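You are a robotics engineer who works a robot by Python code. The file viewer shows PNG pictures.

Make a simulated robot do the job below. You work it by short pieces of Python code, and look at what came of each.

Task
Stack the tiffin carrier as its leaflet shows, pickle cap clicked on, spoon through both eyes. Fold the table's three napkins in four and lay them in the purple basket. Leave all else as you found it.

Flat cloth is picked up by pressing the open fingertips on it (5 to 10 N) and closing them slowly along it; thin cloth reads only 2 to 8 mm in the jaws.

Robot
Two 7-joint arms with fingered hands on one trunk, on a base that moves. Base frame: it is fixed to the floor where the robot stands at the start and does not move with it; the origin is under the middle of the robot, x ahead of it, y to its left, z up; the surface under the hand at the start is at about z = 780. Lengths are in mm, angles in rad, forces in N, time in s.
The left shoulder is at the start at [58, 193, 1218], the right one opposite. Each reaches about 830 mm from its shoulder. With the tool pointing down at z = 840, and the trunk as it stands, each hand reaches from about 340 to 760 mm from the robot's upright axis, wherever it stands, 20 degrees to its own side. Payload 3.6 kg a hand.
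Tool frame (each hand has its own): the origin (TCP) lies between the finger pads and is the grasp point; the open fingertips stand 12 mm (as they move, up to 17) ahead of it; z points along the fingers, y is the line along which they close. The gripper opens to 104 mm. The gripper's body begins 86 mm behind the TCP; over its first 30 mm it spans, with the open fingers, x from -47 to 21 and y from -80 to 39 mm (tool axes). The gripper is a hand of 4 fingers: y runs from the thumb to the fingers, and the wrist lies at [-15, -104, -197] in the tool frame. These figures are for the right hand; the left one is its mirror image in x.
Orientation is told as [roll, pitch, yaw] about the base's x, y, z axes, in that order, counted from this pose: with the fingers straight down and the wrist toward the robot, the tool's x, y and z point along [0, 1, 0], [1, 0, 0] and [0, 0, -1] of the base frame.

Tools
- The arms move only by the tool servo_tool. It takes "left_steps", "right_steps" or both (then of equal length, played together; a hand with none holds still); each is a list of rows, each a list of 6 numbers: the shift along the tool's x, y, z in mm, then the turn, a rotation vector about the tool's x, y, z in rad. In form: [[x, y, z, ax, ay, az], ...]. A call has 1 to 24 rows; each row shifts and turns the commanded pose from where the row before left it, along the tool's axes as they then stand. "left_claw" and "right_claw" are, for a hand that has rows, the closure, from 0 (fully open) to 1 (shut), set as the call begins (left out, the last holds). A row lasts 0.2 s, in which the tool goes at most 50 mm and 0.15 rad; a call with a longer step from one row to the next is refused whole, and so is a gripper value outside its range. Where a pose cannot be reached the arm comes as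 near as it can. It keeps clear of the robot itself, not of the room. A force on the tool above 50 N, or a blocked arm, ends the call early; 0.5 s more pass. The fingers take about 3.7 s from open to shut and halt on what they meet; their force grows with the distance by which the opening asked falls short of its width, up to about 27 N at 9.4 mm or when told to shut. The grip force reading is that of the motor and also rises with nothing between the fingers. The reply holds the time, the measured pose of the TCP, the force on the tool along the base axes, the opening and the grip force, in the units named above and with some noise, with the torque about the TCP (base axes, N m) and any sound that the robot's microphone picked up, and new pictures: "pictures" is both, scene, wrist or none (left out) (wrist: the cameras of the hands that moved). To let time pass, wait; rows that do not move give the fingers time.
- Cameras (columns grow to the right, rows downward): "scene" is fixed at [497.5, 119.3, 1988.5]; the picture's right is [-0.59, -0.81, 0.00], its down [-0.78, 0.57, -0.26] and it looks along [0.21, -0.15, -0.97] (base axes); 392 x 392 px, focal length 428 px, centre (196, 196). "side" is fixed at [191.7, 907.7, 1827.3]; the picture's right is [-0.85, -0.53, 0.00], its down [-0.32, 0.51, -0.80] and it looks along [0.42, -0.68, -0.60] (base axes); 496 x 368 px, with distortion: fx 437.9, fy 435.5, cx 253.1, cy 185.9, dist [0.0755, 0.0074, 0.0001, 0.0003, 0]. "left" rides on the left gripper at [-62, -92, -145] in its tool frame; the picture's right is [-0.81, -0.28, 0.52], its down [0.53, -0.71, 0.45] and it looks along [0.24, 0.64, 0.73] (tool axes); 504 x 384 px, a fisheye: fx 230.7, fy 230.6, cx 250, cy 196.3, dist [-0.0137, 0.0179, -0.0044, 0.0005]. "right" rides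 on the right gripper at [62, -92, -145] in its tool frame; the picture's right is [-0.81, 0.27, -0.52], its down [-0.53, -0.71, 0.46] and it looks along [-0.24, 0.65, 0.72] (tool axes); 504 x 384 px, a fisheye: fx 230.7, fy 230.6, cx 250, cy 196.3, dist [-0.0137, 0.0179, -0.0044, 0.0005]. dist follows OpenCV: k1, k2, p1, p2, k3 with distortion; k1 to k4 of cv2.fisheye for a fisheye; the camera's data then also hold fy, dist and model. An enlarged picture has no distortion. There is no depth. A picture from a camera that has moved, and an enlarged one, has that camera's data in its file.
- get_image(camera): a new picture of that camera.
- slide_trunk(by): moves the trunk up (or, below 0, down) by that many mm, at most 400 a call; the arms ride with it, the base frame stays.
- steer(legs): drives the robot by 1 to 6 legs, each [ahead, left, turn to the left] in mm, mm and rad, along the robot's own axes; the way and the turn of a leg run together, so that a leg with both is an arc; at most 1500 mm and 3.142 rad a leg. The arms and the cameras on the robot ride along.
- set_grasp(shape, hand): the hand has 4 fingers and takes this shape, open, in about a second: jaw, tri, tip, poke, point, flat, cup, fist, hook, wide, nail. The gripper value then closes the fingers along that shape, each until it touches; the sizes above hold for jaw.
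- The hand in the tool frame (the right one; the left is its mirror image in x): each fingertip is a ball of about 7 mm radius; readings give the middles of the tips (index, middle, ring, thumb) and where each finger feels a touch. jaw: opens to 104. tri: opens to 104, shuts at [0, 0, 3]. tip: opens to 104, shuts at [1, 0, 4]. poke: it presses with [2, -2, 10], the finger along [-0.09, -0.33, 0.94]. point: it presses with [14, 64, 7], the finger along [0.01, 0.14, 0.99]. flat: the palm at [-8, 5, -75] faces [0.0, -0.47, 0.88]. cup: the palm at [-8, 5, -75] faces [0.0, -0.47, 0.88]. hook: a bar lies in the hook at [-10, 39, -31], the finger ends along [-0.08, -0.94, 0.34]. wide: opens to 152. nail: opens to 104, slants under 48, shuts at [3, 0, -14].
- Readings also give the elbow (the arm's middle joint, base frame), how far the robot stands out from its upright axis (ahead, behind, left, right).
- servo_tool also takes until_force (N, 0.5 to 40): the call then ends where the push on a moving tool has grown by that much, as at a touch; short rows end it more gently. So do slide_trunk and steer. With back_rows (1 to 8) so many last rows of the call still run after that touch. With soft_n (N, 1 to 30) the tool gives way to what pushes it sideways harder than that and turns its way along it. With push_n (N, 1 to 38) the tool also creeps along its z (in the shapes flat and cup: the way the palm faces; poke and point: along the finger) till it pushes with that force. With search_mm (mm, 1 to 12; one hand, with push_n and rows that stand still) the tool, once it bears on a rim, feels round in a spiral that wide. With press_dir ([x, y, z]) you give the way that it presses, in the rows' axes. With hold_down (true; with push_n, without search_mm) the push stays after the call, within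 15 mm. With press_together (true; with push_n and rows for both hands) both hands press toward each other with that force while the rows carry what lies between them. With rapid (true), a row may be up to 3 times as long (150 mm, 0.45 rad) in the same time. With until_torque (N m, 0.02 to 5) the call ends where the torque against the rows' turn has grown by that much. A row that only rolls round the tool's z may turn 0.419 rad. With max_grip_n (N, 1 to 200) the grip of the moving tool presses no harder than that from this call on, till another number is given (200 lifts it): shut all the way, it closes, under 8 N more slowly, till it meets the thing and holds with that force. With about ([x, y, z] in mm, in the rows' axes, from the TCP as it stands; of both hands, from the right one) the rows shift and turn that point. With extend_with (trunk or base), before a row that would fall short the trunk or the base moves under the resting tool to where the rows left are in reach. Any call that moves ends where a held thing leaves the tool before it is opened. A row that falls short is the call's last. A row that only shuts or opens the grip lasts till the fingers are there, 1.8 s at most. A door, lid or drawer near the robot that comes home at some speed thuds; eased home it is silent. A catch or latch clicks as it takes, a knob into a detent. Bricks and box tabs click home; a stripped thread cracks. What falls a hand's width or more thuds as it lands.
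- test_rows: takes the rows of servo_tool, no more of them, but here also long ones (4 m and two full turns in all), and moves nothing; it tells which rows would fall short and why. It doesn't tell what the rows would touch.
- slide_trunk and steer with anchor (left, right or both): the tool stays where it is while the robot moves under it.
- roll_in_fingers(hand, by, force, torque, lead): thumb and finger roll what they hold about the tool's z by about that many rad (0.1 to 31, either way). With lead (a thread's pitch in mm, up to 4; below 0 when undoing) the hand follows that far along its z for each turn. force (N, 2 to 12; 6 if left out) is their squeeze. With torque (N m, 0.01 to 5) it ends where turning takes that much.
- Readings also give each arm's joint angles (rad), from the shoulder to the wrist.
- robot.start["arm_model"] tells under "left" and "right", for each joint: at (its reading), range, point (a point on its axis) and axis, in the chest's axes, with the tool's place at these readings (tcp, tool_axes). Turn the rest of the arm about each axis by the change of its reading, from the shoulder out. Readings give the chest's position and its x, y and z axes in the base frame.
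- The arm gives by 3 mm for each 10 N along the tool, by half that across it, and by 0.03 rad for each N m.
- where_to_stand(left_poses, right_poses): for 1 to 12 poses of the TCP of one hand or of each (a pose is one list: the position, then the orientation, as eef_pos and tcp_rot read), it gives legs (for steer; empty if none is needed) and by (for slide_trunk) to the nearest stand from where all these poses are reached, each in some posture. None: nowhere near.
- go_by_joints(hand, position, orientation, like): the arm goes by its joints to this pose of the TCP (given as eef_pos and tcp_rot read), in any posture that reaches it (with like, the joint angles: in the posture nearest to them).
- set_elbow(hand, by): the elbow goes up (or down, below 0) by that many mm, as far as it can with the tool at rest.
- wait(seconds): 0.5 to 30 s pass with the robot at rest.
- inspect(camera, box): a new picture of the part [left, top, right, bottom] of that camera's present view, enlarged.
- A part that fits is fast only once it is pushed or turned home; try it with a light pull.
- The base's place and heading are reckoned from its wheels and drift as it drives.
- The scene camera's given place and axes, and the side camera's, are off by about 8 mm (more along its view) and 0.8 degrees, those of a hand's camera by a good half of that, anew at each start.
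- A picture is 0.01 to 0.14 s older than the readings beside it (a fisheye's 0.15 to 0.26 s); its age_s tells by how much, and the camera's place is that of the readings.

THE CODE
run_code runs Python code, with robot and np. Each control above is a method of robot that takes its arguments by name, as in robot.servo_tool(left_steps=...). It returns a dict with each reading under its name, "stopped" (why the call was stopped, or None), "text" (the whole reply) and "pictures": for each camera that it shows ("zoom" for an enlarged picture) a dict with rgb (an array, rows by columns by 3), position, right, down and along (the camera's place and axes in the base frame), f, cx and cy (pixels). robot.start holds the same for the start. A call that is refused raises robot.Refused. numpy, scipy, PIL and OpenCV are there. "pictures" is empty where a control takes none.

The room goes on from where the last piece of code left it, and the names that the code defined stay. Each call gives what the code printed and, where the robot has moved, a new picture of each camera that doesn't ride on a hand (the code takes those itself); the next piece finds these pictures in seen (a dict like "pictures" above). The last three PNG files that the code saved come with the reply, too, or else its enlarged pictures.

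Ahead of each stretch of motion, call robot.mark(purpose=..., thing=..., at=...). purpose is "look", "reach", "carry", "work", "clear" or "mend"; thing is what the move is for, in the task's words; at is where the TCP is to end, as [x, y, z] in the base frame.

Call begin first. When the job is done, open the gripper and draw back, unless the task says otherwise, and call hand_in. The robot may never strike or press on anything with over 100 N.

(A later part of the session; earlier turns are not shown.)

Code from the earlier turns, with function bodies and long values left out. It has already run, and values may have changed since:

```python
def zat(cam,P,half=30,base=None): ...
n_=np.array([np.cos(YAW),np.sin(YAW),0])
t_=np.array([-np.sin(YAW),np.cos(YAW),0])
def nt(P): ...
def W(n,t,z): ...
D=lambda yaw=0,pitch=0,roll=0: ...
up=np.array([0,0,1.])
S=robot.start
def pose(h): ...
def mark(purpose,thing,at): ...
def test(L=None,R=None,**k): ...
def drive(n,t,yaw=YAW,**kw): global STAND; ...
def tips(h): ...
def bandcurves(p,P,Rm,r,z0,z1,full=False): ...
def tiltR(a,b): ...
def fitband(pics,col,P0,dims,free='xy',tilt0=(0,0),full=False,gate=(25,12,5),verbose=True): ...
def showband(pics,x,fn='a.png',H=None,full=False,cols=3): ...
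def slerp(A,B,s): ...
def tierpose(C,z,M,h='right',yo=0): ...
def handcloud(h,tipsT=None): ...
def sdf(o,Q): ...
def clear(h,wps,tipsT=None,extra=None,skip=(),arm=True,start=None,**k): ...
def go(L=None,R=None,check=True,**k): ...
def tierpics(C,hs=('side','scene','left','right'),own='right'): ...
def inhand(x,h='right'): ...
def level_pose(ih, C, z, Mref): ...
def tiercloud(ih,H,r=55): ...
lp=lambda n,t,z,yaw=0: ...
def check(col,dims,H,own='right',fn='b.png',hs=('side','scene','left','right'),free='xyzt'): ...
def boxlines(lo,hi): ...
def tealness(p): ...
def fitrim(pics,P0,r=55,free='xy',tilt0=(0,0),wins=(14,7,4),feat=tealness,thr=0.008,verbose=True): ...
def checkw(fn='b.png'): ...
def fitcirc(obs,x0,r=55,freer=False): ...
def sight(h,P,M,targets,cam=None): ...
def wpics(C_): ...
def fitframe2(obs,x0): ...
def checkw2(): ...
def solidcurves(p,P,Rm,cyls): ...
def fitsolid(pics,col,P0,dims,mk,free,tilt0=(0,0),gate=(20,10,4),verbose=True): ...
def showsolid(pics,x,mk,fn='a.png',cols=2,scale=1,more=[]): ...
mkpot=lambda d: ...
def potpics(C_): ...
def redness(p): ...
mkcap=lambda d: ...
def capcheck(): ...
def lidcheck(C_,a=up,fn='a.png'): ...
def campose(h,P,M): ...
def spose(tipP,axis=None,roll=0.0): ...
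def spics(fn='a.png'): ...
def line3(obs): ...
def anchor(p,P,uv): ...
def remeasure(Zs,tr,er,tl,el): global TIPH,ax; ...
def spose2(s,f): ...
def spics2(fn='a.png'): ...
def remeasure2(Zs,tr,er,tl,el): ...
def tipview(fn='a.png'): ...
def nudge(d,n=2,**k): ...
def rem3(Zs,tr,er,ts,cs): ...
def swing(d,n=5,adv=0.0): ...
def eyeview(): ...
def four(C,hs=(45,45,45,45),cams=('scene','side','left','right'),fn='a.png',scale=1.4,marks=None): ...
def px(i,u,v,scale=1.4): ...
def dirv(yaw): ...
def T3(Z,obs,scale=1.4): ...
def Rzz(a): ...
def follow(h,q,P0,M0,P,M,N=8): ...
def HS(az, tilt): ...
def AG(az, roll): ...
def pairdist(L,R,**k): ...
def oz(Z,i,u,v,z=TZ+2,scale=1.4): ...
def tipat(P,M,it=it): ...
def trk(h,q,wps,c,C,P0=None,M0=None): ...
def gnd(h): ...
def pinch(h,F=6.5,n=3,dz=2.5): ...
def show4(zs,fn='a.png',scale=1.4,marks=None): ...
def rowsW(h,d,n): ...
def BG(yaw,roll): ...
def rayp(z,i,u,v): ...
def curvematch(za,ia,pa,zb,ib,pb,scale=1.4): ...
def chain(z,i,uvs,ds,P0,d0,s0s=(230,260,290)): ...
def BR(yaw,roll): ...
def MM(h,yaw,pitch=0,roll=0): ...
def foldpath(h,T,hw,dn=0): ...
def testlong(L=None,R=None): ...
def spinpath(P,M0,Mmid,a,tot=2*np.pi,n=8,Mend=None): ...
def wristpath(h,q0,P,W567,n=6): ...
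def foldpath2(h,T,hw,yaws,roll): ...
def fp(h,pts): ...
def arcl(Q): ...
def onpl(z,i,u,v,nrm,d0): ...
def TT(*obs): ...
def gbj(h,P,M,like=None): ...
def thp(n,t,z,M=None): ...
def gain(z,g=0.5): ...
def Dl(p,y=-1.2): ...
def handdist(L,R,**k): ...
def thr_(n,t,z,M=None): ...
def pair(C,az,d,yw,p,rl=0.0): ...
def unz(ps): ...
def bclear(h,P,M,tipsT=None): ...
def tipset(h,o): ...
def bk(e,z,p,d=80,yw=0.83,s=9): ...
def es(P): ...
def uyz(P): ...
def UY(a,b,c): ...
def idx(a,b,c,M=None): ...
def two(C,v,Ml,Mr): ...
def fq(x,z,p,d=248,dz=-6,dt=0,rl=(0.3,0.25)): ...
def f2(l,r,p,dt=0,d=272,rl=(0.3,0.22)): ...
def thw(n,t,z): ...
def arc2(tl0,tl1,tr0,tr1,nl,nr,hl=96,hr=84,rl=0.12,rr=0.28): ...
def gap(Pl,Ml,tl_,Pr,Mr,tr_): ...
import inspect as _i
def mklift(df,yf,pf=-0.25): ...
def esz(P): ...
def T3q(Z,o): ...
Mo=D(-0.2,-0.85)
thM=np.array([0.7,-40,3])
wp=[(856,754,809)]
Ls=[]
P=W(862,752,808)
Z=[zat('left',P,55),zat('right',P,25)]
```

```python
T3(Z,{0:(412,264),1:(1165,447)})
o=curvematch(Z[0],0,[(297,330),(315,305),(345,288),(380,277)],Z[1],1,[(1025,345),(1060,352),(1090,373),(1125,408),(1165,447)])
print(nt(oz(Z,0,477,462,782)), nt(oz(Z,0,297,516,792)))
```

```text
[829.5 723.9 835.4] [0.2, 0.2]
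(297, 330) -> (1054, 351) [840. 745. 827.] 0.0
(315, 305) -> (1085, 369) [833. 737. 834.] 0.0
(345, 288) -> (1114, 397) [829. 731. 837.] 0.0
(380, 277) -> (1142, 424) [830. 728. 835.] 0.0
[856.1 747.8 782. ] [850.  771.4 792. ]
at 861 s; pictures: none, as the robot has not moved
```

```python
pl=pose('left')
Pt=pl[0]-11*pl[1][:,1]-up*1
mark('reach','orange napkin',Pt)
go(L=[(Pt,pl[1])],lc=1.0,N=5,hold=5,ease=False,max_grip_n=15)
print(S['left_fingertips'])
P=W(860,752,808)
Z=[zat('left',P,55),zat('right',P,25)]
show4([gain(z,0.65) for z in Z])
print([nt(p) for p in tips('left')])
```

```text
left nt [861.1 752.2 807.9] rpy [-0.003, -0.454, 0.101] F [-0.6  0.1  0. ] T [-0.05, -0.07, -0.04] open 0.0 g 15.1 q [1.32, 0.18, -1.27, 0.9, -0.22, -0.78, 1.49] el [ 471.   905.5 1033. ]
t 863.6 stopped: None [('left_mean force', [-0.59, 0.23, -0.07]), ('right_mean force', [0.09, 0.15, 0.21]), ("left joints allow a turn about the tool's z of", [1.222, -0.698])]
[[-1.1, 4.9, 4.3], [8.5, -3.8, -55.1], [24.5, -6.5, -63.7], [0.3, -8.9, 4.4]]
[array([867.5, 751.8, 806.2]), array([832.8, 758.1, 855.7]), array([825.1, 773.4, 862.3]), array([855.1, 751.9, 800.1])]
at 864 s; pictures: scene, side, a.png
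```

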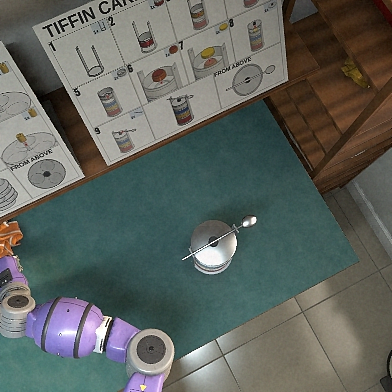

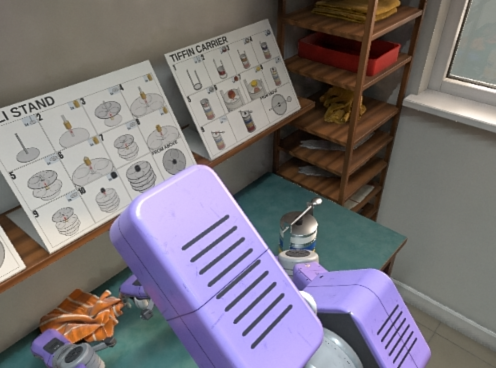

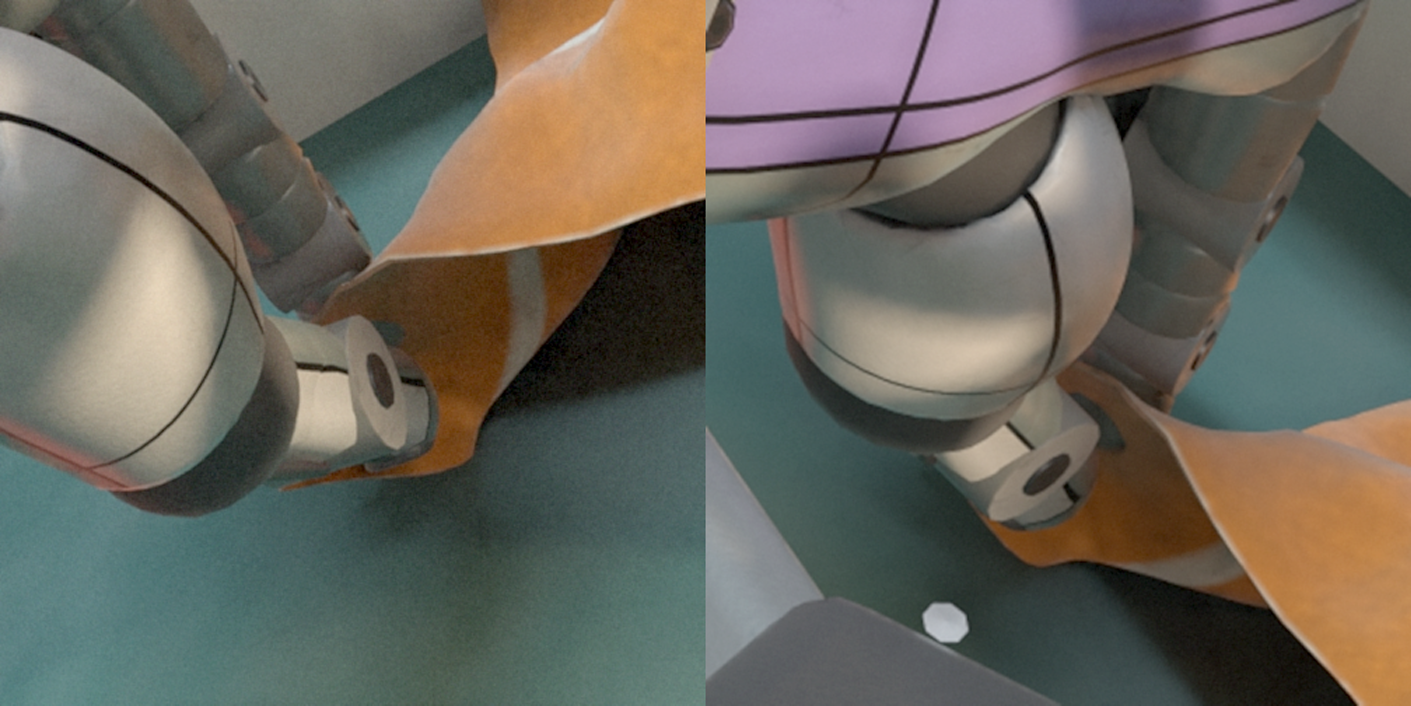

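```python
La=[(W(845,756,840),D(0.08,-0.44)),(W(790,765,905),D(0.0,-0.4)),(W(710,775,1020),D(-0.15,-0.36)),(W(655,782,1130),D(-0.25,-0.32)),(W(640,785,1215),D(-0.3,-0.3))]
Ra=[(W(735,560,890),D(0.2,-0.16)),(W(700,550,905),D(0.3,-0.2)),(W(660,545,930),D(0.45,-0.25)),(W(630,555,955),D(0.6,-0.3)),(W(620,570,970),D(0.7,-0.35))]
test(L=La,R=Ra); clear('left',La); clear('right',Ra); handdist(La,Ra)
```

```text
14 rows every row is in reach
left fingertips at the last pose, as now bent (base frame): [[765.0, 668.0, 1214.0], [746.0, 688.0, 1267.0], [750.0, 705.0, 1274.0], [753.0, 675.0, 1210.0]]
right fingertips at the last pose, as now bent (base frame): [[724.0, 475.0, 975.0], [690.0, 445.0, 1013.0], [693.0, 428.0, 1019.0], [682.0, 451.0, 959.0]]
left 14 rows; clearances {'table': (24, 0, 24)} max q4 2.26 ikerr 0.0
right 7 rows; clearances {} max q4 2.24 ikerr 0.0
hand gap [81, 87, 97, 101, 111, 127, 146, 167, 190, 212, 218, 227, 240, 244]
at 864 s; pictures: scene, side
```

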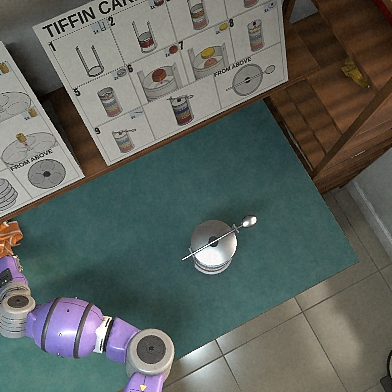

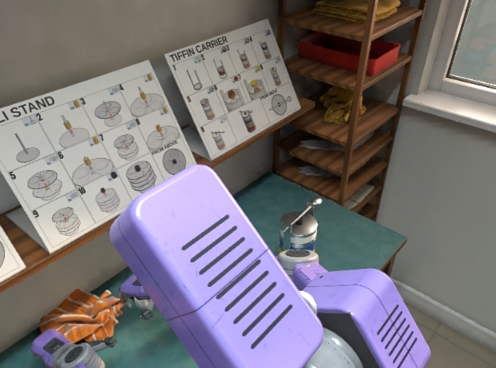

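```python
mark('carry','orange napkin',La[-1][0])
go(L=La,R=Ra,v=22)
print(S['left_fingertips'])
P=W(640,770,1000)
Z=[zat('right',P,150),zat('left',W(640,785,1050),110),zat('side',P,110),zat('right',W(650,760,900),90)]
show4([gain(z,0.75) for z in Z])
```

```text
left nt [ 640.8  785.2 1216. ] rpy [-0.0, -0.298, -0.299] F [-0.6  0.2 -0.2] T [-0.04, -0.07, -0.01] open 0.0 g 14.6 q [1.91, 0.78, -0.9, 2.18, 1.07, -1.61, 0.93] el [ 461.6 1081.1 1219. ]
right nt [619.9 570.4 970.5] rpy [0.005, -0.351, 0.694] F [ 0.1 -0.1  0.4] T [-0.01, 0.05, 0.0] open 34.5 g 0.0 q [1.24, 1.16, -1.09, 2.24, 0.79, -0.65, 0.53] el [ 325.8  220.2 1128. ]
t 868.6 stopped: None [("left joints allow a turn about the tool's z of", [3.665, -2.618]), ("right joints allow a turn about the tool's z of", [2.269, -3.665])]
[[-1.1, 4.9, 4.3], [9.4, -2.2, -58.9], [25.6, -4.8, -65.6], [0.3, -8.9, 4.4]]
at 869 s; pictures: scene, side, a.png
```

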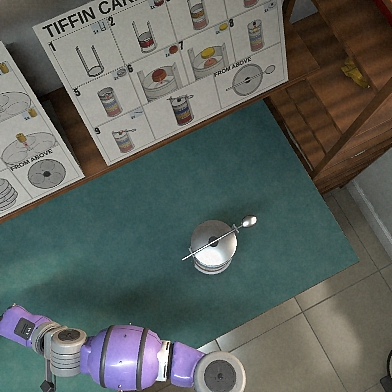

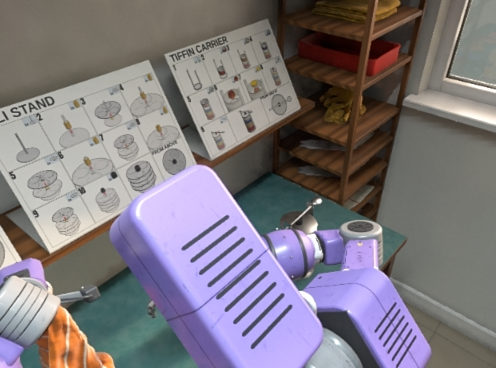

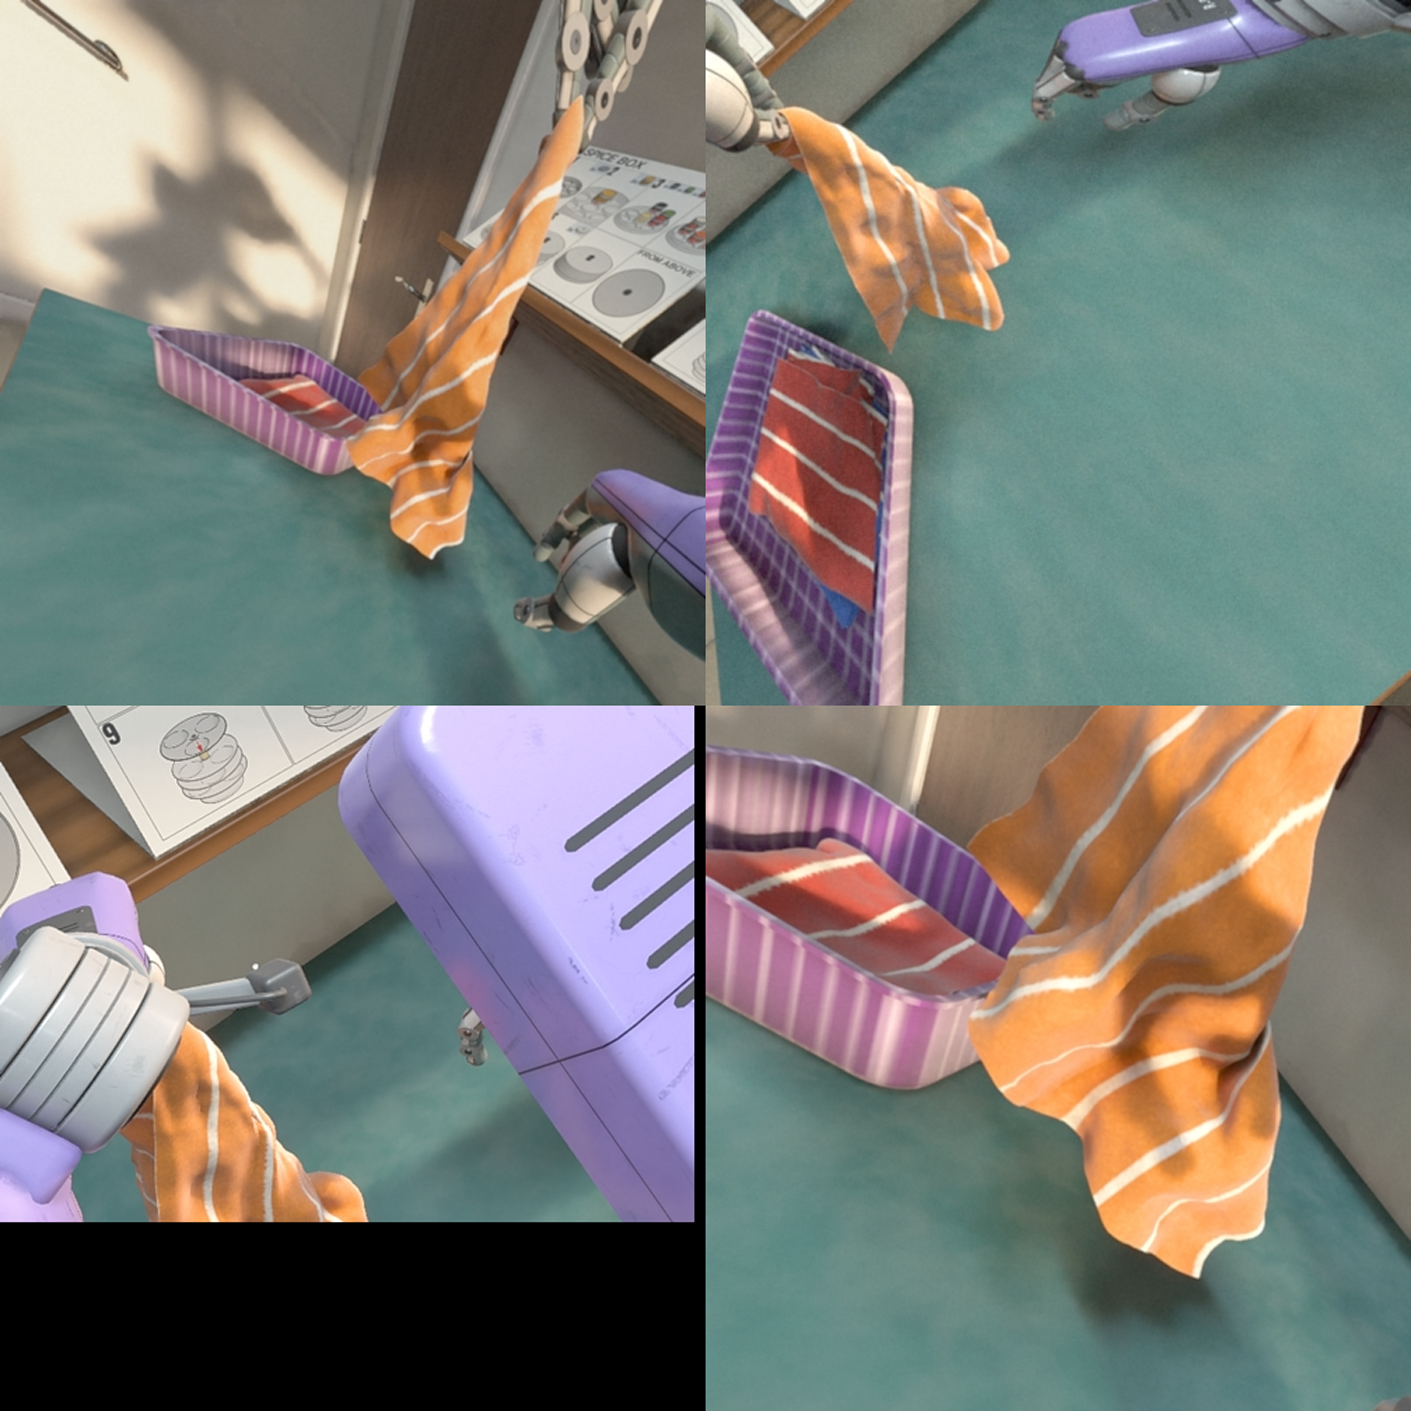

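```python
cB=T3(Z,{0:(359,377),1:(891,351)})
Z2=[zat('right',cB,45),zat('left',cB,45),zat('left',pose('left')[0],45),zat('right',pose('left')[0],35)]
show4([gain(z,0.75) for z in Z2])
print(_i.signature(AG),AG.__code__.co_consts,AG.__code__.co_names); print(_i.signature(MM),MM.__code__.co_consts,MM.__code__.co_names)
print(fq(0,300,0.3))
```

```text
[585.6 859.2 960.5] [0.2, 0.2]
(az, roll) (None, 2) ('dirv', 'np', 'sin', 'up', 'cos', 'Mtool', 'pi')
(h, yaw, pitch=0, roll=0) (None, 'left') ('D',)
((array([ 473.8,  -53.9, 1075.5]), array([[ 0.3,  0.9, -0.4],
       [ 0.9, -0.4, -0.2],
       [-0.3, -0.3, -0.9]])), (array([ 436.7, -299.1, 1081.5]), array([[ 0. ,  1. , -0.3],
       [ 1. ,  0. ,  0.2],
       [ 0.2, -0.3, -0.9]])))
at 872 s; pictures: a.png
```

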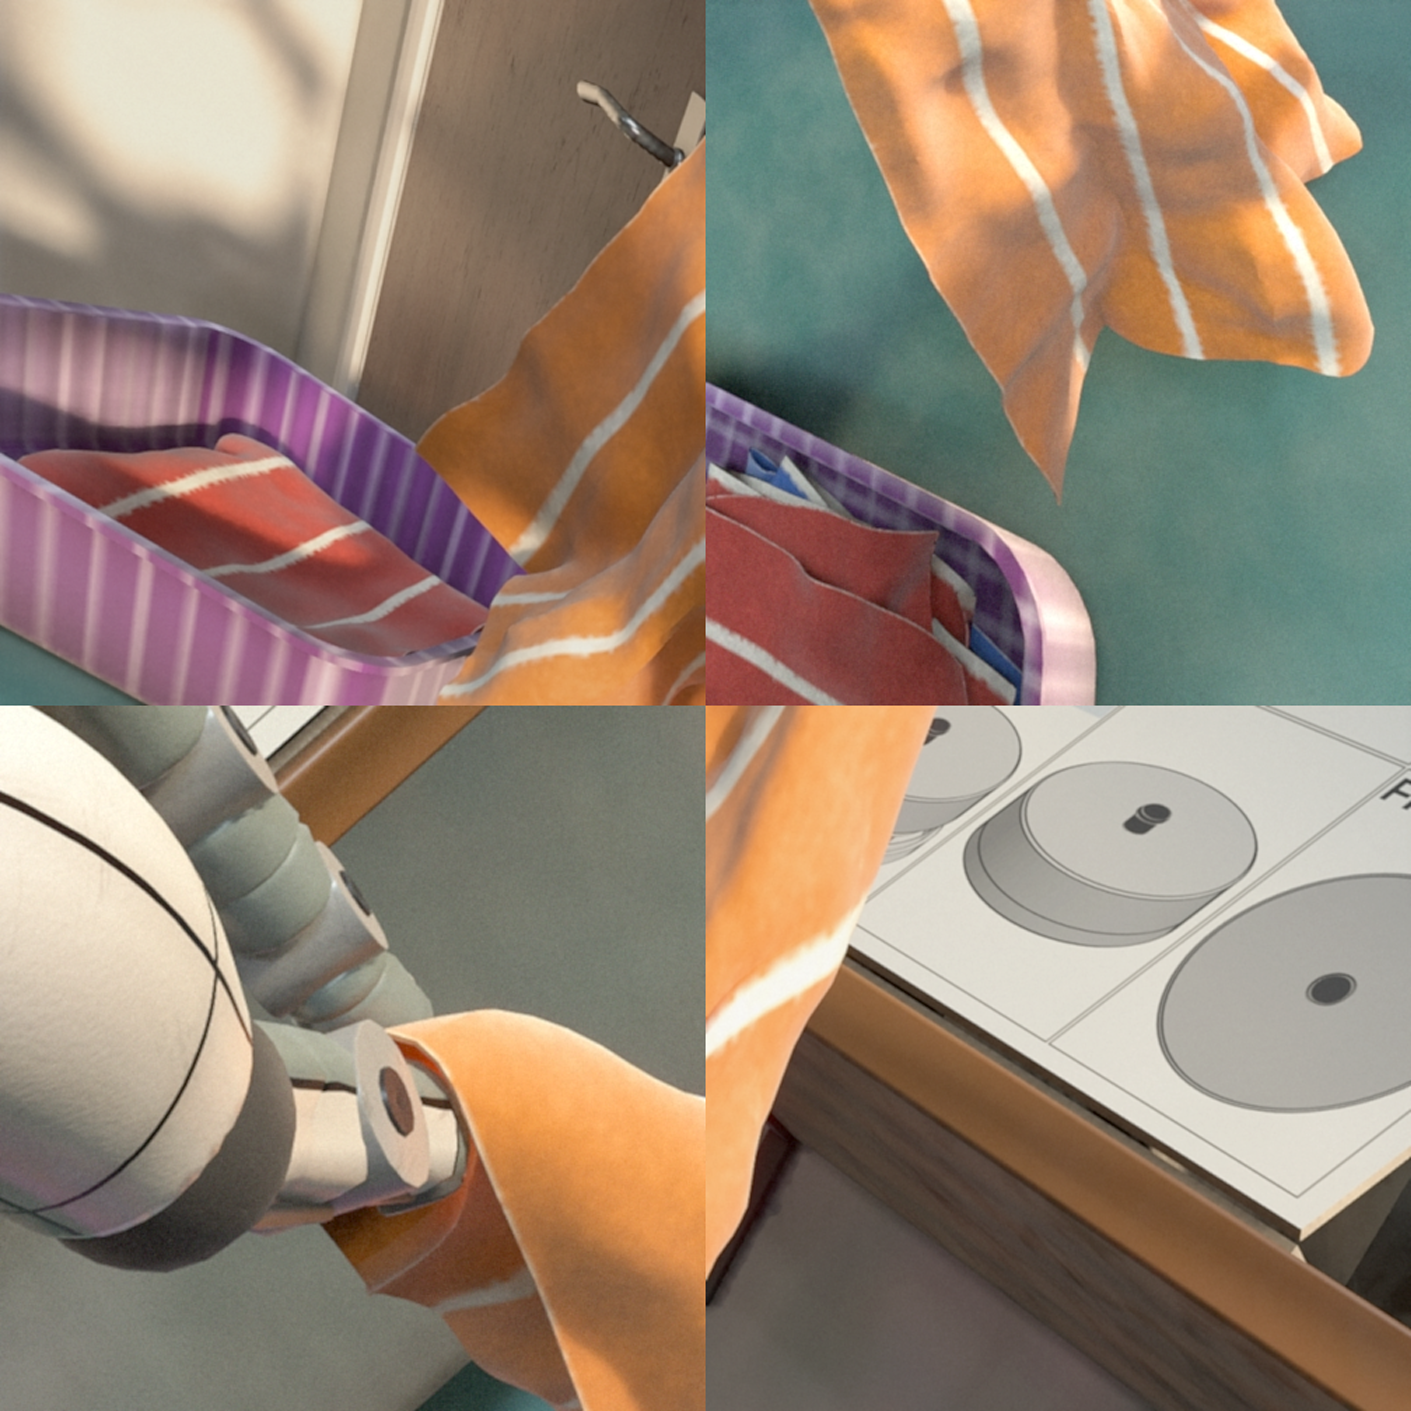

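```python
T=724
b2=T3(Z2,{0:(417,445),1:(1059,502)})
b3=T3(Z2,{0:(517,561),1:(1084,368)})
o=curvematch(Z2[1],1,[(1030,452),(1003,392),(965,330),(930,270),(880,170)],Z2[0],0,[(417,445),(440,415),(503,375),(526,333),(575,285),(610,235),(700,145)])
o=curvematch(Z2[1],1,[(1079,300),(1060,235),(1020,165),(975,100)],Z2[0],0,[(517,561),(555,510),(580,460),(630,410),(670,345),(700,300)])
import types
used={}
for k,v in list(globals().items()):
    if isinstance(v,types.FunctionType) and k in ('fq','f2','two','arc2','gap','pair','bk','bclear','go','_go','clear','sdf','drive','pinch','T3','oz','zat','show4','W','nt','D','MM','AG','tipset','handdist','thw','idx','UY','uyz','es','Dl','thp','thr_','trk','testlong','test','plan','samples','torows','dense','ik','fk','handcloud'):
        for nme in v.__code__.co_names:
            if nme in globals() and not callable(globals()[nme]) and not isinstance(globals()[nme],types.ModuleType): used.setdefault(nme,[]).append(k)
for k,v in used.items(): print(k,v,str(globals()[k])[:60].replace('\n',' '))
```

```text
[577.6 856.3 957.2] [0.3, 0.3]
[600.5 830.6 942.8] [1.0, 1.0]
(1030, 452) -> (464, 400) [584. 852. 977.] 0.1
(1003, 392) -> (520, 343) [ 591.  844. 1000.] 0.0
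(965, 330) -> (583, 273) [ 598.  838. 1026.] 0.0
(930, 270) -> (644, 201) [ 604.  832. 1050.] 0.1
(880, 170) -> (700, 145) [ 615.  827. 1071.] 5.2
(1079, 300) -> (573, 474) [601. 814. 981.] 0.0
(1060, 235) -> (638, 397) [ 605.  804. 1012.] 0.0
(1020, 165) -> (700, 300) [ 610.  798. 1042.] 1.8
(975, 100) -> (700, 300) [ 620.  800. 1045.] 10.3
n_ ['nt', 'W', 'sdf'] [ 1.  -0.1  0. ]
t_ ['nt', 'W', 'sdf'] [0.1 1.  0. ]
AM ['fk', 'ik'] {'left': {'at': [1.41651, 0.83252, -0.82275, 2.42479, 0.869,
eye ['fk'] [586.2 -51.7 987.7]
T ['fk', 'ik', 'torows', 'clear', 'handdist', 'bclear', 'fq', 'f2', 'gap'] 724
x ['ik'] [(array([467.2, 414.8, 845. ]), array([[-0.9,  0.3,  0.2],  
YAW ['D'] -0.15
robot ['test', 'go', 'drive', '_go', 'pinch', 'testlong'] <__main__.Robot object at 0x7fc98bbb4980>
S ['drive', 'handcloud', 'clear', 'pinch'] {'stopped': None, 'text': "clock: 868.6\nleft_eef_pos: [759.
OFF ['drive'] {0: array([0., 0., 0., 0.]), 1: array([-3.6,  2.4,  0.1,  0.
STAND ['drive'] 8
r_ ['clear'] {'position': array([ 522.6,  257. , 1204. ]), 'right': array
OBST ['clear'] {'shelf': ('box', [795, -265, 1138], [1000, 2000, 1500]), 'w
up ['AG', 'bk', 'UY'] [0. 0. 1.]
Ms ['thp', 'thw'] [[ 1.   0.2  0.2]  [ 0.3 -0.5 -0.8]  [ 0.   0.9 -0.5]]
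th ['thp'] [957.8 616.  803. ]
Msr ['thr_'] [[-0.8  0.3  0.5]  [ 0.6  0.4  0.7]  [ 0.   0.9 -0.5]]
thr ['thr_'] [ -1. -37.   3.]
BC ['bk', 'bclear', 'es'] [753.5 953.7 782. ]
e2 ['bk', 'bclear', 'es'] [0.8 0.5 0. ]
s2 ['bk', 'bclear', 'es'] [-0.5  0.8  0. ]
Pq ['uyz', 'UY'] [515.1 618.5 984.7]
u ['uyz', 'UY'] 482
yv ['uyz', 'UY'] [0.7 0.8 0. ]
Mq ['idx'] [[ 0.7  0.3 -0.6]  [ 0.6  0.2  0.8]  [ 0.4 -0.9 -0. ]]
it ['idx'] [ 0.  19.   4.5]
E ['fq', 'f2'] 372.5
TZ ['fq', 'f2'] 778.5
thW ['thw'] [  1.  -55.    2.5]
at 872 s; pictures: none, as the robot has not moved
```

```python
mark('carry','orange napkin',W(520,800,1215))
drive(16,745)
def HSK(azz,k):
    z=dirv(azz)*np.cos(k)-up*np.sin(k); y=dirv(azz-np.pi/2); return np.column_stack([np.cross(y,z),y,z])
print(dirv(0),n_)
for Hn,Ht,dl,pt in [(560,770,1.65,-0.3),(560,770,1.65,-0.1),(520,790,1.65,-0.1)]:
    Lq=[(W(Hn,Ht,1215),D(-0.3+dl,pt))]
    Bp=W(Hn,Ht,960)+95*dirv(2.3+dl)
    Mq=HSK(2.1+dl-np.pi,0.15)
    Rq=[(Bp-70*Mq[:,2]-30*Mq[:,1]*-1,Mq)]
    print(nt(Bp),nt(Rq[0][0]))
    test(L=Lq,R=Rq); clear('left',Lq); clear('right',Rq); handdist(Lq,Rq)
```

```text
left nt [ 505.1  836.9 1216.7] rpy [0.0, -0.298, -0.295] F [-0.7 -0.1 -0.2] T [-0.03, -0.08, 0.02] open 0.0 g 15.3 q [1.91, 0.78, -0.9, 2.18, 1.07, -1.61, 0.93] el [ 326.1 1134.5 1220. ]
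right nt [485.6 621.7 970.9] rpy [0.002, -0.353, 0.699] F [-0.3 -0.   0.1] T [0.0, -0.02, -0.02] open 34.5 g 0.0 q [1.24, 1.16, -1.09, 2.24, 0.79, -0.65, 0.53] el [ 193.4  273.  1128. ]
t 873.8 stopped: None []
base [ 12.6 744.3   0. ] [132.9, 735.5, -0.165] [520.0, 260.0, 470.0, 540.0]
[ 1.  -0.1  0. ] [ 1.  -0.1  0. ]
[494.4 701.3 960. ] [454.7 637.1 970.5]
18 rows every row is in reach
left fingertips at the last pose, as now bent (base frame): [[681.0, 674.0, 1212.0], [662.0, 655.0, 1270.0], [645.0, 656.0, 1276.0], [675.0, 662.0, 1208.0]]
right fingertips at the last pose, as now bent (base frame): [[566.0, 535.0, 970.0], [506.0, 539.0, 969.0], [496.0, 537.0, 954.0], [543.0, 581.0, 970.0]]
left 16 rows; clearances {} max q4 2.18 ikerr 0.0
right 18 rows; clearances {} max q4 2.36 ikerr 0.0
hand gap [246, 249, 252, 255, 258, 261, 263, 265, 267, 269, 269, 269, 269, 270, 270, 268, 266, 265]
[494.4 701.3 960. ] [454.7 637.1 970.5]
18 rows every row is in reach
left fingertips at the last pose, as now bent (base frame): [[681.0, 674.0, 1211.0], [666.0, 665.0, 1273.0], [650.0, 668.0, 1280.0], [675.0, 661.0, 1210.0]]
right fingertips at the last pose, as now bent (base frame): [[566.0, 535.0, 970.0], [506.0, 539.0, 969.0], [496.0, 537.0, 954.0], [543.0, 581.0, 970.0]]
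left 16 rows; clearances {} max q4 2.18 ikerr 0.0
right 18 rows; clearances {} max q4 2.36 ikerr 0.0
hand gap [246, 249, 252, 255, 258, 261, 263, 265, 267, 269, 270, 269, 270, 270, 271, 269, 267, 266]
[454.4 721.3 960. ] [414.7 657.1 970.5]
18 rows every row is in reach
left fingertips at the last pose, as now bent (base frame): [[645.0, 700.0, 1211.0], [630.0, 692.0, 1273.0], [614.0, 695.0, 1280.0], [638.0, 688.0, 1210.0]]
right fingertips at the last pose, as now bent (base frame): [[529.0, 561.0, 970.0], [470.0, 566.0, 968.0], [460.0, 564.0, 954.0], [507.0, 607.0, 970.0]]
left 16 rows; clearances {} max q4 2.18 ikerr 0.0
right 18 rows; clearances {} max q4 2.42 ikerr 0.0
hand gap [246, 249, 252, 255, 258, 261, 263, 265, 267, 269, 270, 269, 270, 270, 271, 269, 267, 266]
at 876 s; pictures: scene, side
```

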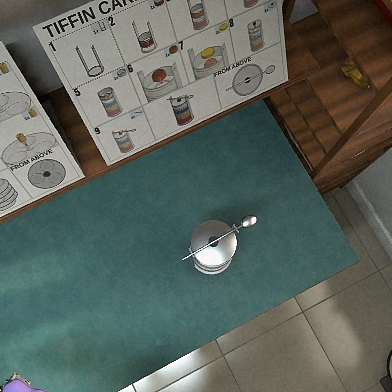

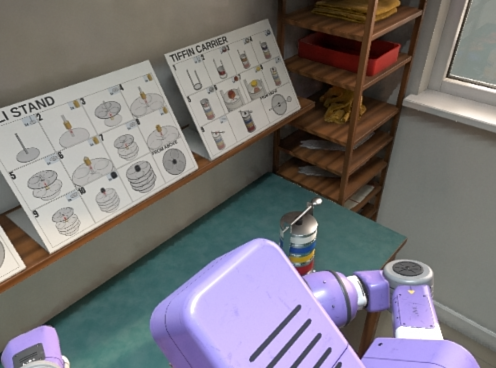

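```python
Hn,Ht,dl,pt=560,775,1.65,-0.3
Lq=[(W(Hn,Ht,1215),D(-0.3+dl,pt))]
Bp=W(Hn,Ht,960)+95*dirv(2.3+dl)
Mq=HSK(2.1+dl-np.pi,0.15)
Rq=[(Bp-70*Mq[:,2]+15*Mq[:,1],Mq)]
mark('reach','orange napkin',Rq[0][0])
go(L=Lq,R=Rq,v=25,rc=1-44/104)
Z=[zat('right',Bp,70),zat('left',Bp,60),zat('right',W(Hn,Ht,1000),140),zat('left',W(Hn,Ht,1000),110)]
show4([gain(z,0.8) for z in Z])
```

```text
left nt [ 560.4  774.6 1214.3] rpy [0.0, -0.3, 1.347] F [-0.9 -0.6  0.1] T [-0.01, -0.09, -0.07] open 0.0 g 15.0 q [2.64, -0.23, -2.2, 0.96, 1.77, -2.01, 2.12] el [ 328.5  837.5 1387. ]
right nt [446.7 654.4 970. ] rpy [1.415, 0.0, -0.964] F [-0.1  0.2  0.2] T [0.0, 0.04, -0.06] open 41.8 g 0.0 q [-0.06, 0.05, -0.34, 2.34, -0.81, -0.54, 2.14] el [-39.9 545.2 928. ]
t 879.9 stopped: None [("left joints allow a turn about the tool's z of", [3.491, -0.175]), ("right joints allow a turn about the tool's z of", [0.349, -0.175])]
at 880 s; pictures: scene, side, a.png
```

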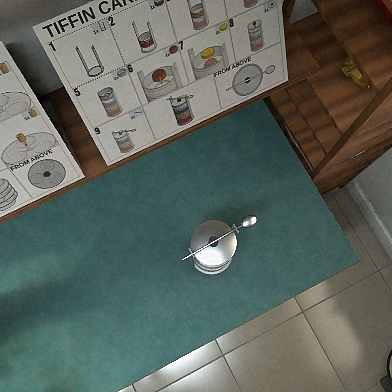

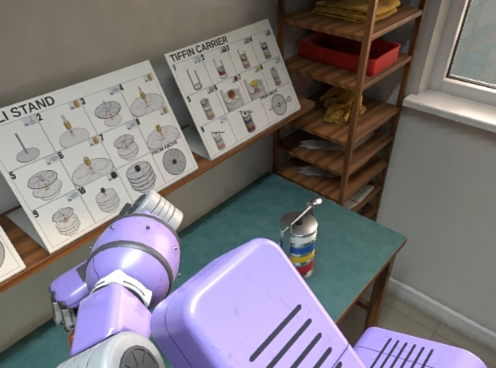

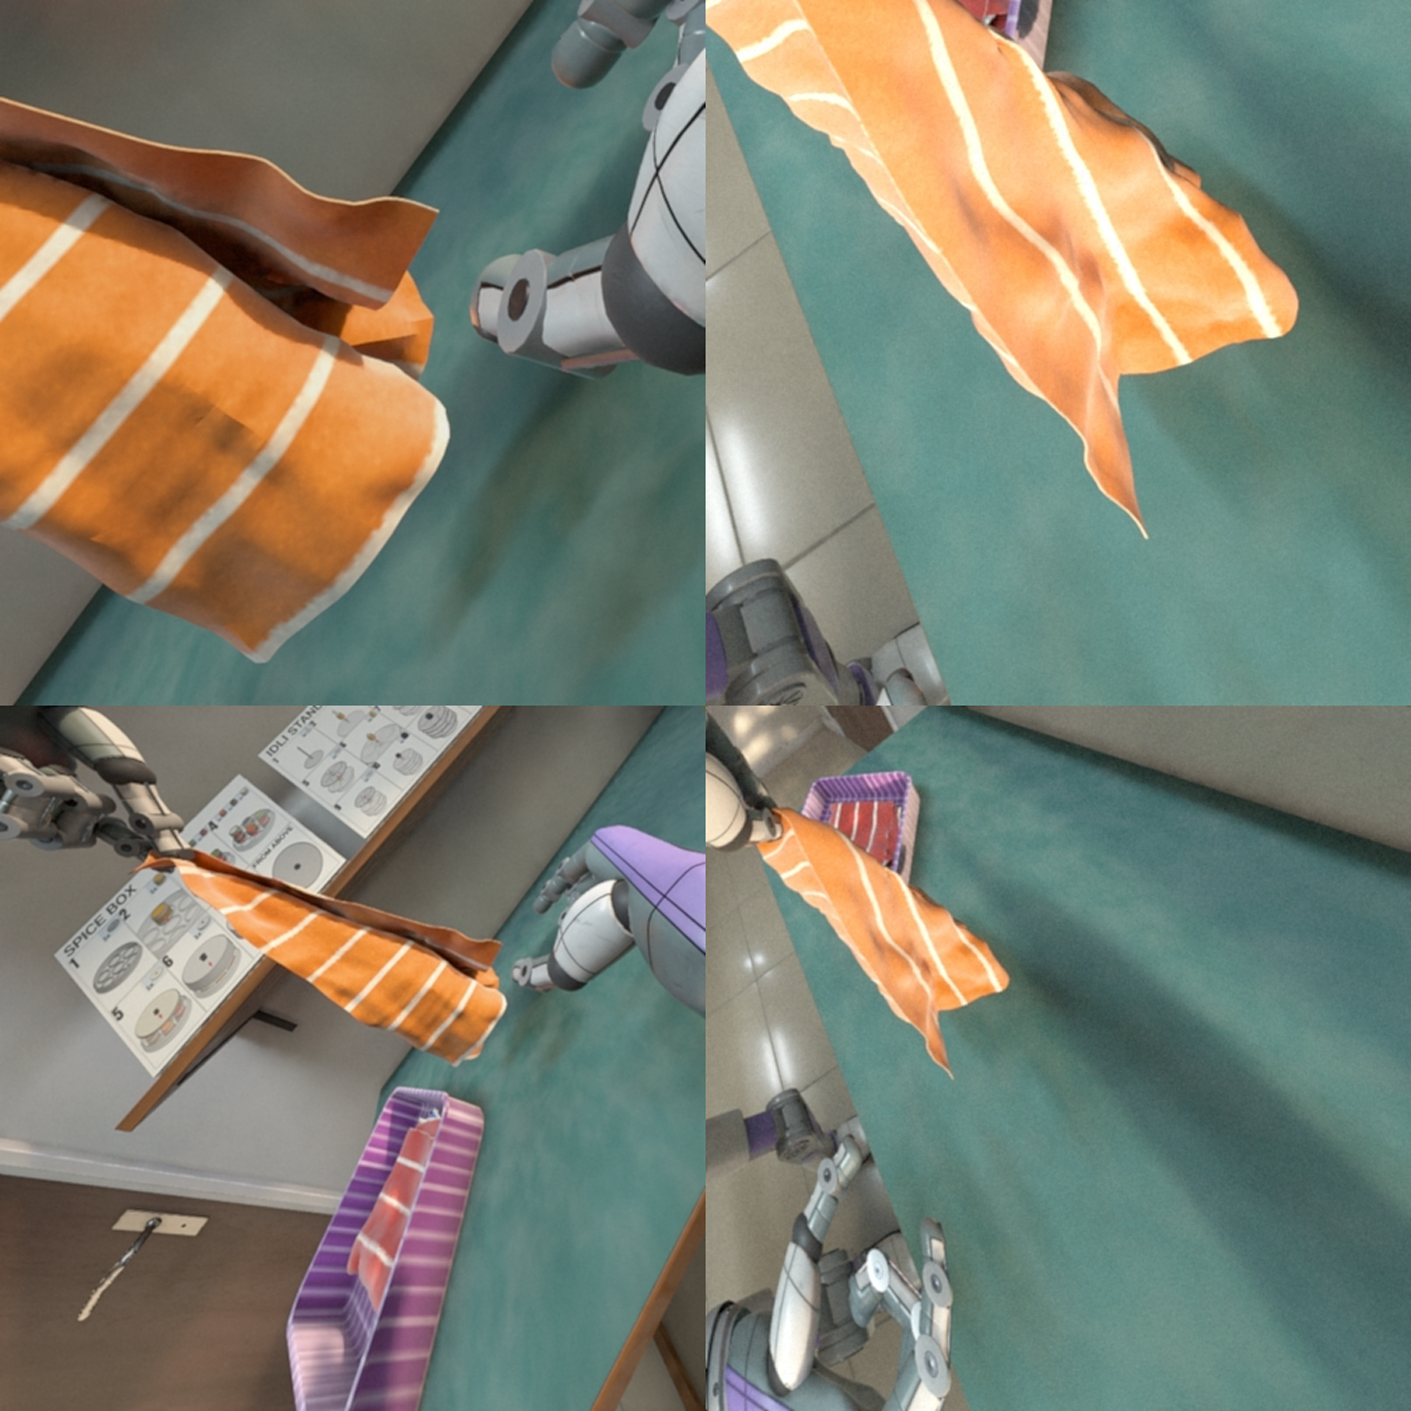

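```python
b2=T3(Z,{0:(438,211),1:(1146,537)})
b3=T3(Z,{0:(390,304),1:(1117,405)})
print('edge1')
e1p=curvematch(Z[0],0,[(410,203),(385,199),(345,203),(300,185),(262,160),(200,150)],Z[1],1,[(1146,537),(1130,512),(1105,495),(1087,465),(1082,440),(1050,405),(1015,365),(975,310),(940,255)])
print('stripe')
sp=curvematch(Z[0],0,[(350,284),(300,260),(250,234),(190,207)],Z[1],1,[(1117,405),(1103,365),(1095,330),(1075,290),(1045,250),(1005,215),(975,165),(950,90)])
print('edge3')
e3p=curvematch(Z[0],0,[(425,237),(410,263),(400,285)],Z[1],1,[(1146,537),(1135,505),(1128,460),(1117,405),(1120,375)])
print(nt(Z[0]['position']),nt(Z[1]['position']))
```

```text
[527.1 685.7 946. ] [2.6, 2.6]
[542.9 719.1 933.3] [2.5, 2.5]
edge1
(410, 203) -> (1121, 506) [527. 691. 955.] 0.0
(385, 199) -> (1105, 495) [526. 694. 963.] 0.0
(345, 203) -> (1087, 463) [527. 701. 971.] 0.0
(300, 185) -> (1080, 438) [532. 704. 983.] 0.0
(262, 160) -> (1071, 428) [534. 704. 996.] 0.0
(200, 150) -> (1043, 397) [ 534.  711. 1012.] 0.0
stripe
(350, 284) -> (1104, 368) [549. 724. 946.] 0.0
(300, 260) -> (1098, 342) [554. 727. 962.] 0.0
(250, 234) -> (1089, 319) [558. 729. 979.] 0.0
(190, 207) -> (1076, 291) [562. 732. 998.] 0.1
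edge3
(425, 237) -> (1131, 477) [534. 697. 942.] 0.1
(410, 263) -> (1123, 437) [539. 707. 938.] 0.0
(400, 285) -> (1118, 409) [543. 715. 935.] 0.0
[ 277.5  656.9 1062.4] [ 591.5  625.5 1332.8]
at 880 s; pictures: none, as the robot has not moved
```

```python
for n0 in (500,520,540,560): print(nt(onpl(Z[0],0,447,420,n_,float(W(n0,0,0)@n_))), nt(onpl(Z[0],0,335,338,n_,float(W(n0,0,0)@n_))), nt(onpl(Z[0],0,262,660,n_,float(W(n0,0,0)@n_))))
T3(Z,{0:(447,420),1:(1010,365)})
Pp=W(540,712,959)
Mq=HSK(0.95,0.15)
tc_=Pp-4*Mq[:,2]
Rq=[(tc_-55*Mq[:,2],Mq),(tc_,Mq)]
test(R=Rq); clear('right',Rq); handdist([pose('left')]*2,Rq)
print(nt(tc_+Mq@np.array([0,25,4])),nt(tc_+Mq@np.array([0,-25,4])))
```

```text
[500.  729.2 920.4] [500.  725.3 961.5] [500.  802.5 925. ]
[520.  735.7 907.6] [520.  731.4 952.4] [520.  815.6 912.7]
[540.  742.2 894.9] [540.  737.5 943.4] [540.  828.7 900.3]
[560.  748.7 882.1] [560.  743.7 934.3] [560.  841.7 888. ]
[512.3 742.1 914.6] [9.0, 9.0]
6 rows every row is in reach
right fingertips at the last pose, as now bent (base frame): [[668.0, 595.0, 960.0], [608.0, 582.0, 958.0], [598.0, 577.0, 943.0], [625.0, 636.0, 960.0]]
right 6 rows; clearances {} max q4 2.33 ikerr 0.0
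hand gap [262, 256, 250, 244, 238, 237]
[560.3 697.5 959. ] [519.7 726.5 959. ]
at 883 s; pictures: scene, side
```

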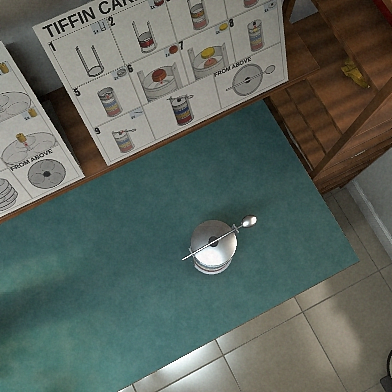

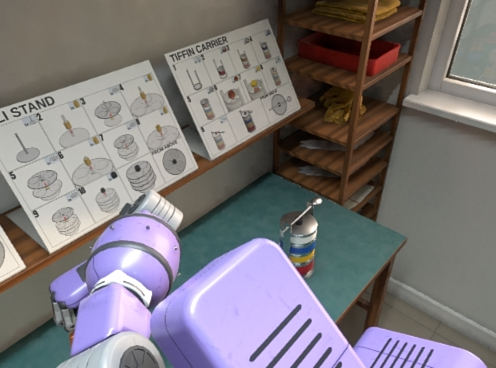

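```python
off=7*Mq[:,1]
Rq=[(tc_-55*Mq[:,2]+off*0.3,Mq),(tc_-25*Mq[:,2]+off*0.6,Mq),(tc_+off,Mq)]
mark('reach','orange napkin',tc_)
go(R=Rq,v=14,rc=1-26/104)
Z=[zat('right',Pp,55),zat('left',Pp,35)]
show4([gain(z,0.9) for z in Z],marks=[Pp])
print([nt(p) for p in tips('right')])
```

```text
right nt [543.  704.6 960.6] rpy [1.426, -0.002, -0.618] F [-0.1  0.1  0.2] T [-0.02, 0.03, -0.05] open 24.8 g 0.0 q [0.44, 0.38, -0.5, 2.02, -0.36, -0.5, 2.17] el [109.2 448.4 923. ]
t 885.8 stopped: None [("right joints allow a turn about the tool's z of", [2.443, -5.411])]
[array([560.9, 695.7, 960.1]), array([512.4, 667.7, 958.3]), array([503.2, 661.6, 944. ]), array([527.8, 719.6, 959.6])]
at 886 s; pictures: scene, side, a.png
```

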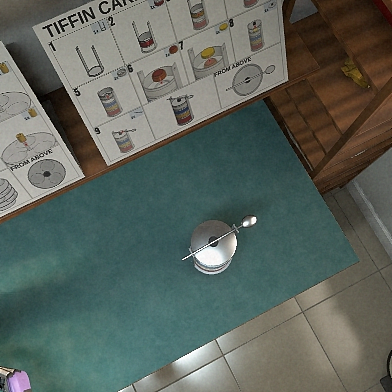

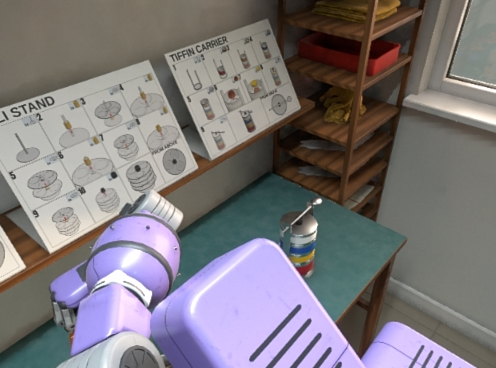

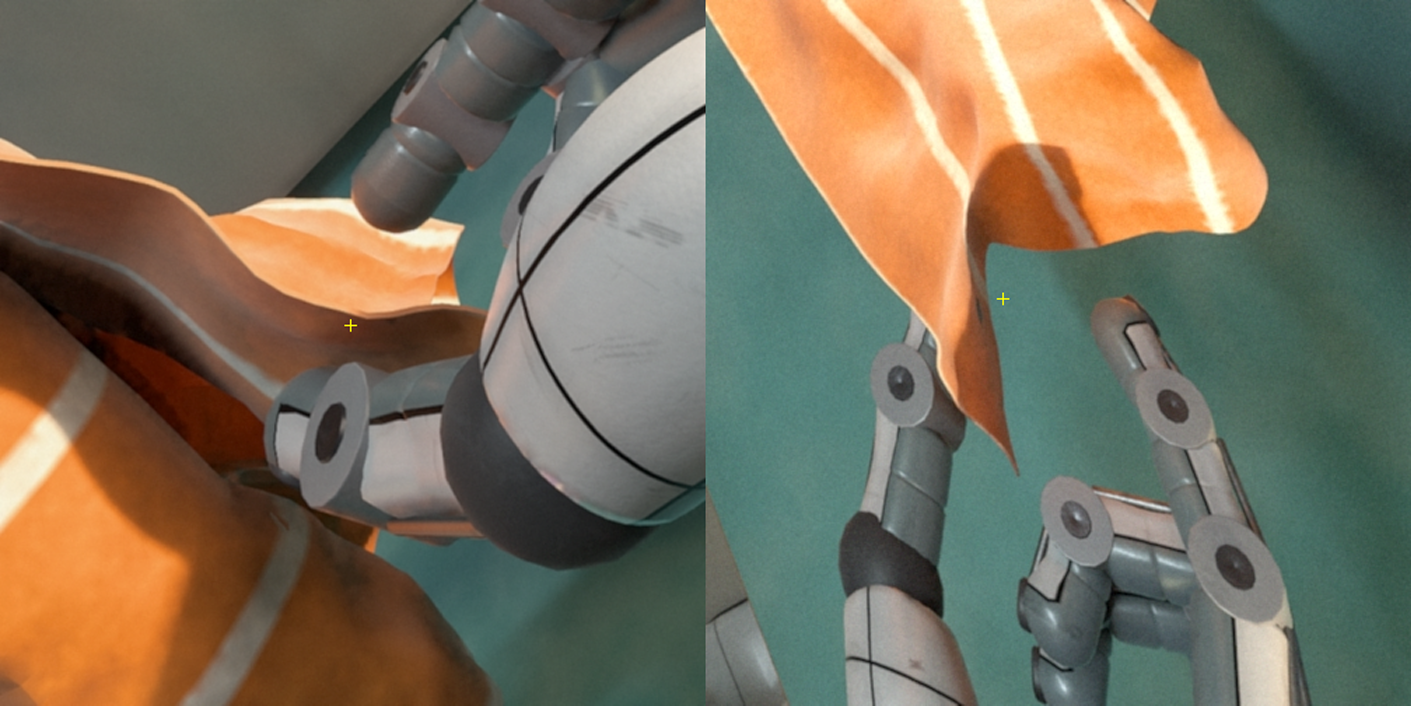

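```python
print(nt(oz(Z,1,1018,474,946)))
e1p=curvematch(Z[0],0,[(480,310),(420,308),(360,318),(290,295),(240,255),(175,190)],Z[1],1,[(1018,474),(1000,440),(955,405),(940,365),(935,335),(900,290),(850,230),(790,135)])
print(nt(oz(Z,1,980,315,934)), nt(oz(Z,1,968,200,960)))
```

```text
[517. 688. 946.]
(480, 310) -> (998, 439) [520. 692. 959.] 0.1
(420, 308) -> (972, 418) [518. 696. 966.] 0.0
(360, 318) -> (949, 388) [518. 702. 972.] 0.0
(290, 295) -> (939, 357) [521. 706. 979.] 0.0
(240, 255) -> (936, 342) [524. 706. 986.] 0.0
(175, 190) -> (933, 332) [527. 706. 997.] 0.0
[528.5 717.8 934. ] [547.  731.6 960. ]
at 886 s; pictures: none, as the robot has not moved
```

```python
pr=pose('right')
Pt=pr[0]-11*pr[1][:,1]-1*pr[1][:,2]
mark('reach','orange napkin',Pt)
go(R=[(Pt,pr[1])],rc=1.0,N=5,hold=5,ease=False,max_grip_n=15)
print(S['right_fingertips'],S['left_fingertips'])
Z=[zat('right',Pp,55),zat('left',Pp,35)]
show4([gain(z,0.9) for z in Z])
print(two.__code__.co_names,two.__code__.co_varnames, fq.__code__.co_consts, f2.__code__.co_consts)
for a_ in (fq(100,330,0.0),f2((0,300),(0,300),0.3)):
    print(nt(a_[0][0]),nt(a_[1][0])); print(a_[0][1].T@np.column_stack([n_,t_,up])); print(a_[1][1].T@np.column_stack([n_,t_,up]))
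```

```text
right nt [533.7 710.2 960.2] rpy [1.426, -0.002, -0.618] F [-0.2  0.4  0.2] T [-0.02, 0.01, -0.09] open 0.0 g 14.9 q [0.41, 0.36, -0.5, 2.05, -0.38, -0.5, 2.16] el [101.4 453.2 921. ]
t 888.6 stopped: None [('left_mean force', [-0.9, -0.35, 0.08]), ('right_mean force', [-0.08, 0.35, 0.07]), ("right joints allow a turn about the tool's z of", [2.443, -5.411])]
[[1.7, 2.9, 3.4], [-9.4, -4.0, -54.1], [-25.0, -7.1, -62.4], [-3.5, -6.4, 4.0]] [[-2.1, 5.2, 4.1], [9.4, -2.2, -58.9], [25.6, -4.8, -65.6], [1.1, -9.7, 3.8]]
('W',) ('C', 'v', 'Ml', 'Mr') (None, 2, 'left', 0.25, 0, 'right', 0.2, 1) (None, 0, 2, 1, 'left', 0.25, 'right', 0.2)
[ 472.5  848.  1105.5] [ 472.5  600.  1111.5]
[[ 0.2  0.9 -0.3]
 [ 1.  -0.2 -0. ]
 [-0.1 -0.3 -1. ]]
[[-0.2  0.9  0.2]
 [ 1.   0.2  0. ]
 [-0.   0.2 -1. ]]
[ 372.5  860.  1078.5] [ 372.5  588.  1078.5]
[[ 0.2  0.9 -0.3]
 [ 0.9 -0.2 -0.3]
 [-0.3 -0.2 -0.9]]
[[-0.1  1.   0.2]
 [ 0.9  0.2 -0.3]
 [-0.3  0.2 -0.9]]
at 889 s; pictures: scene, side, a.png
```

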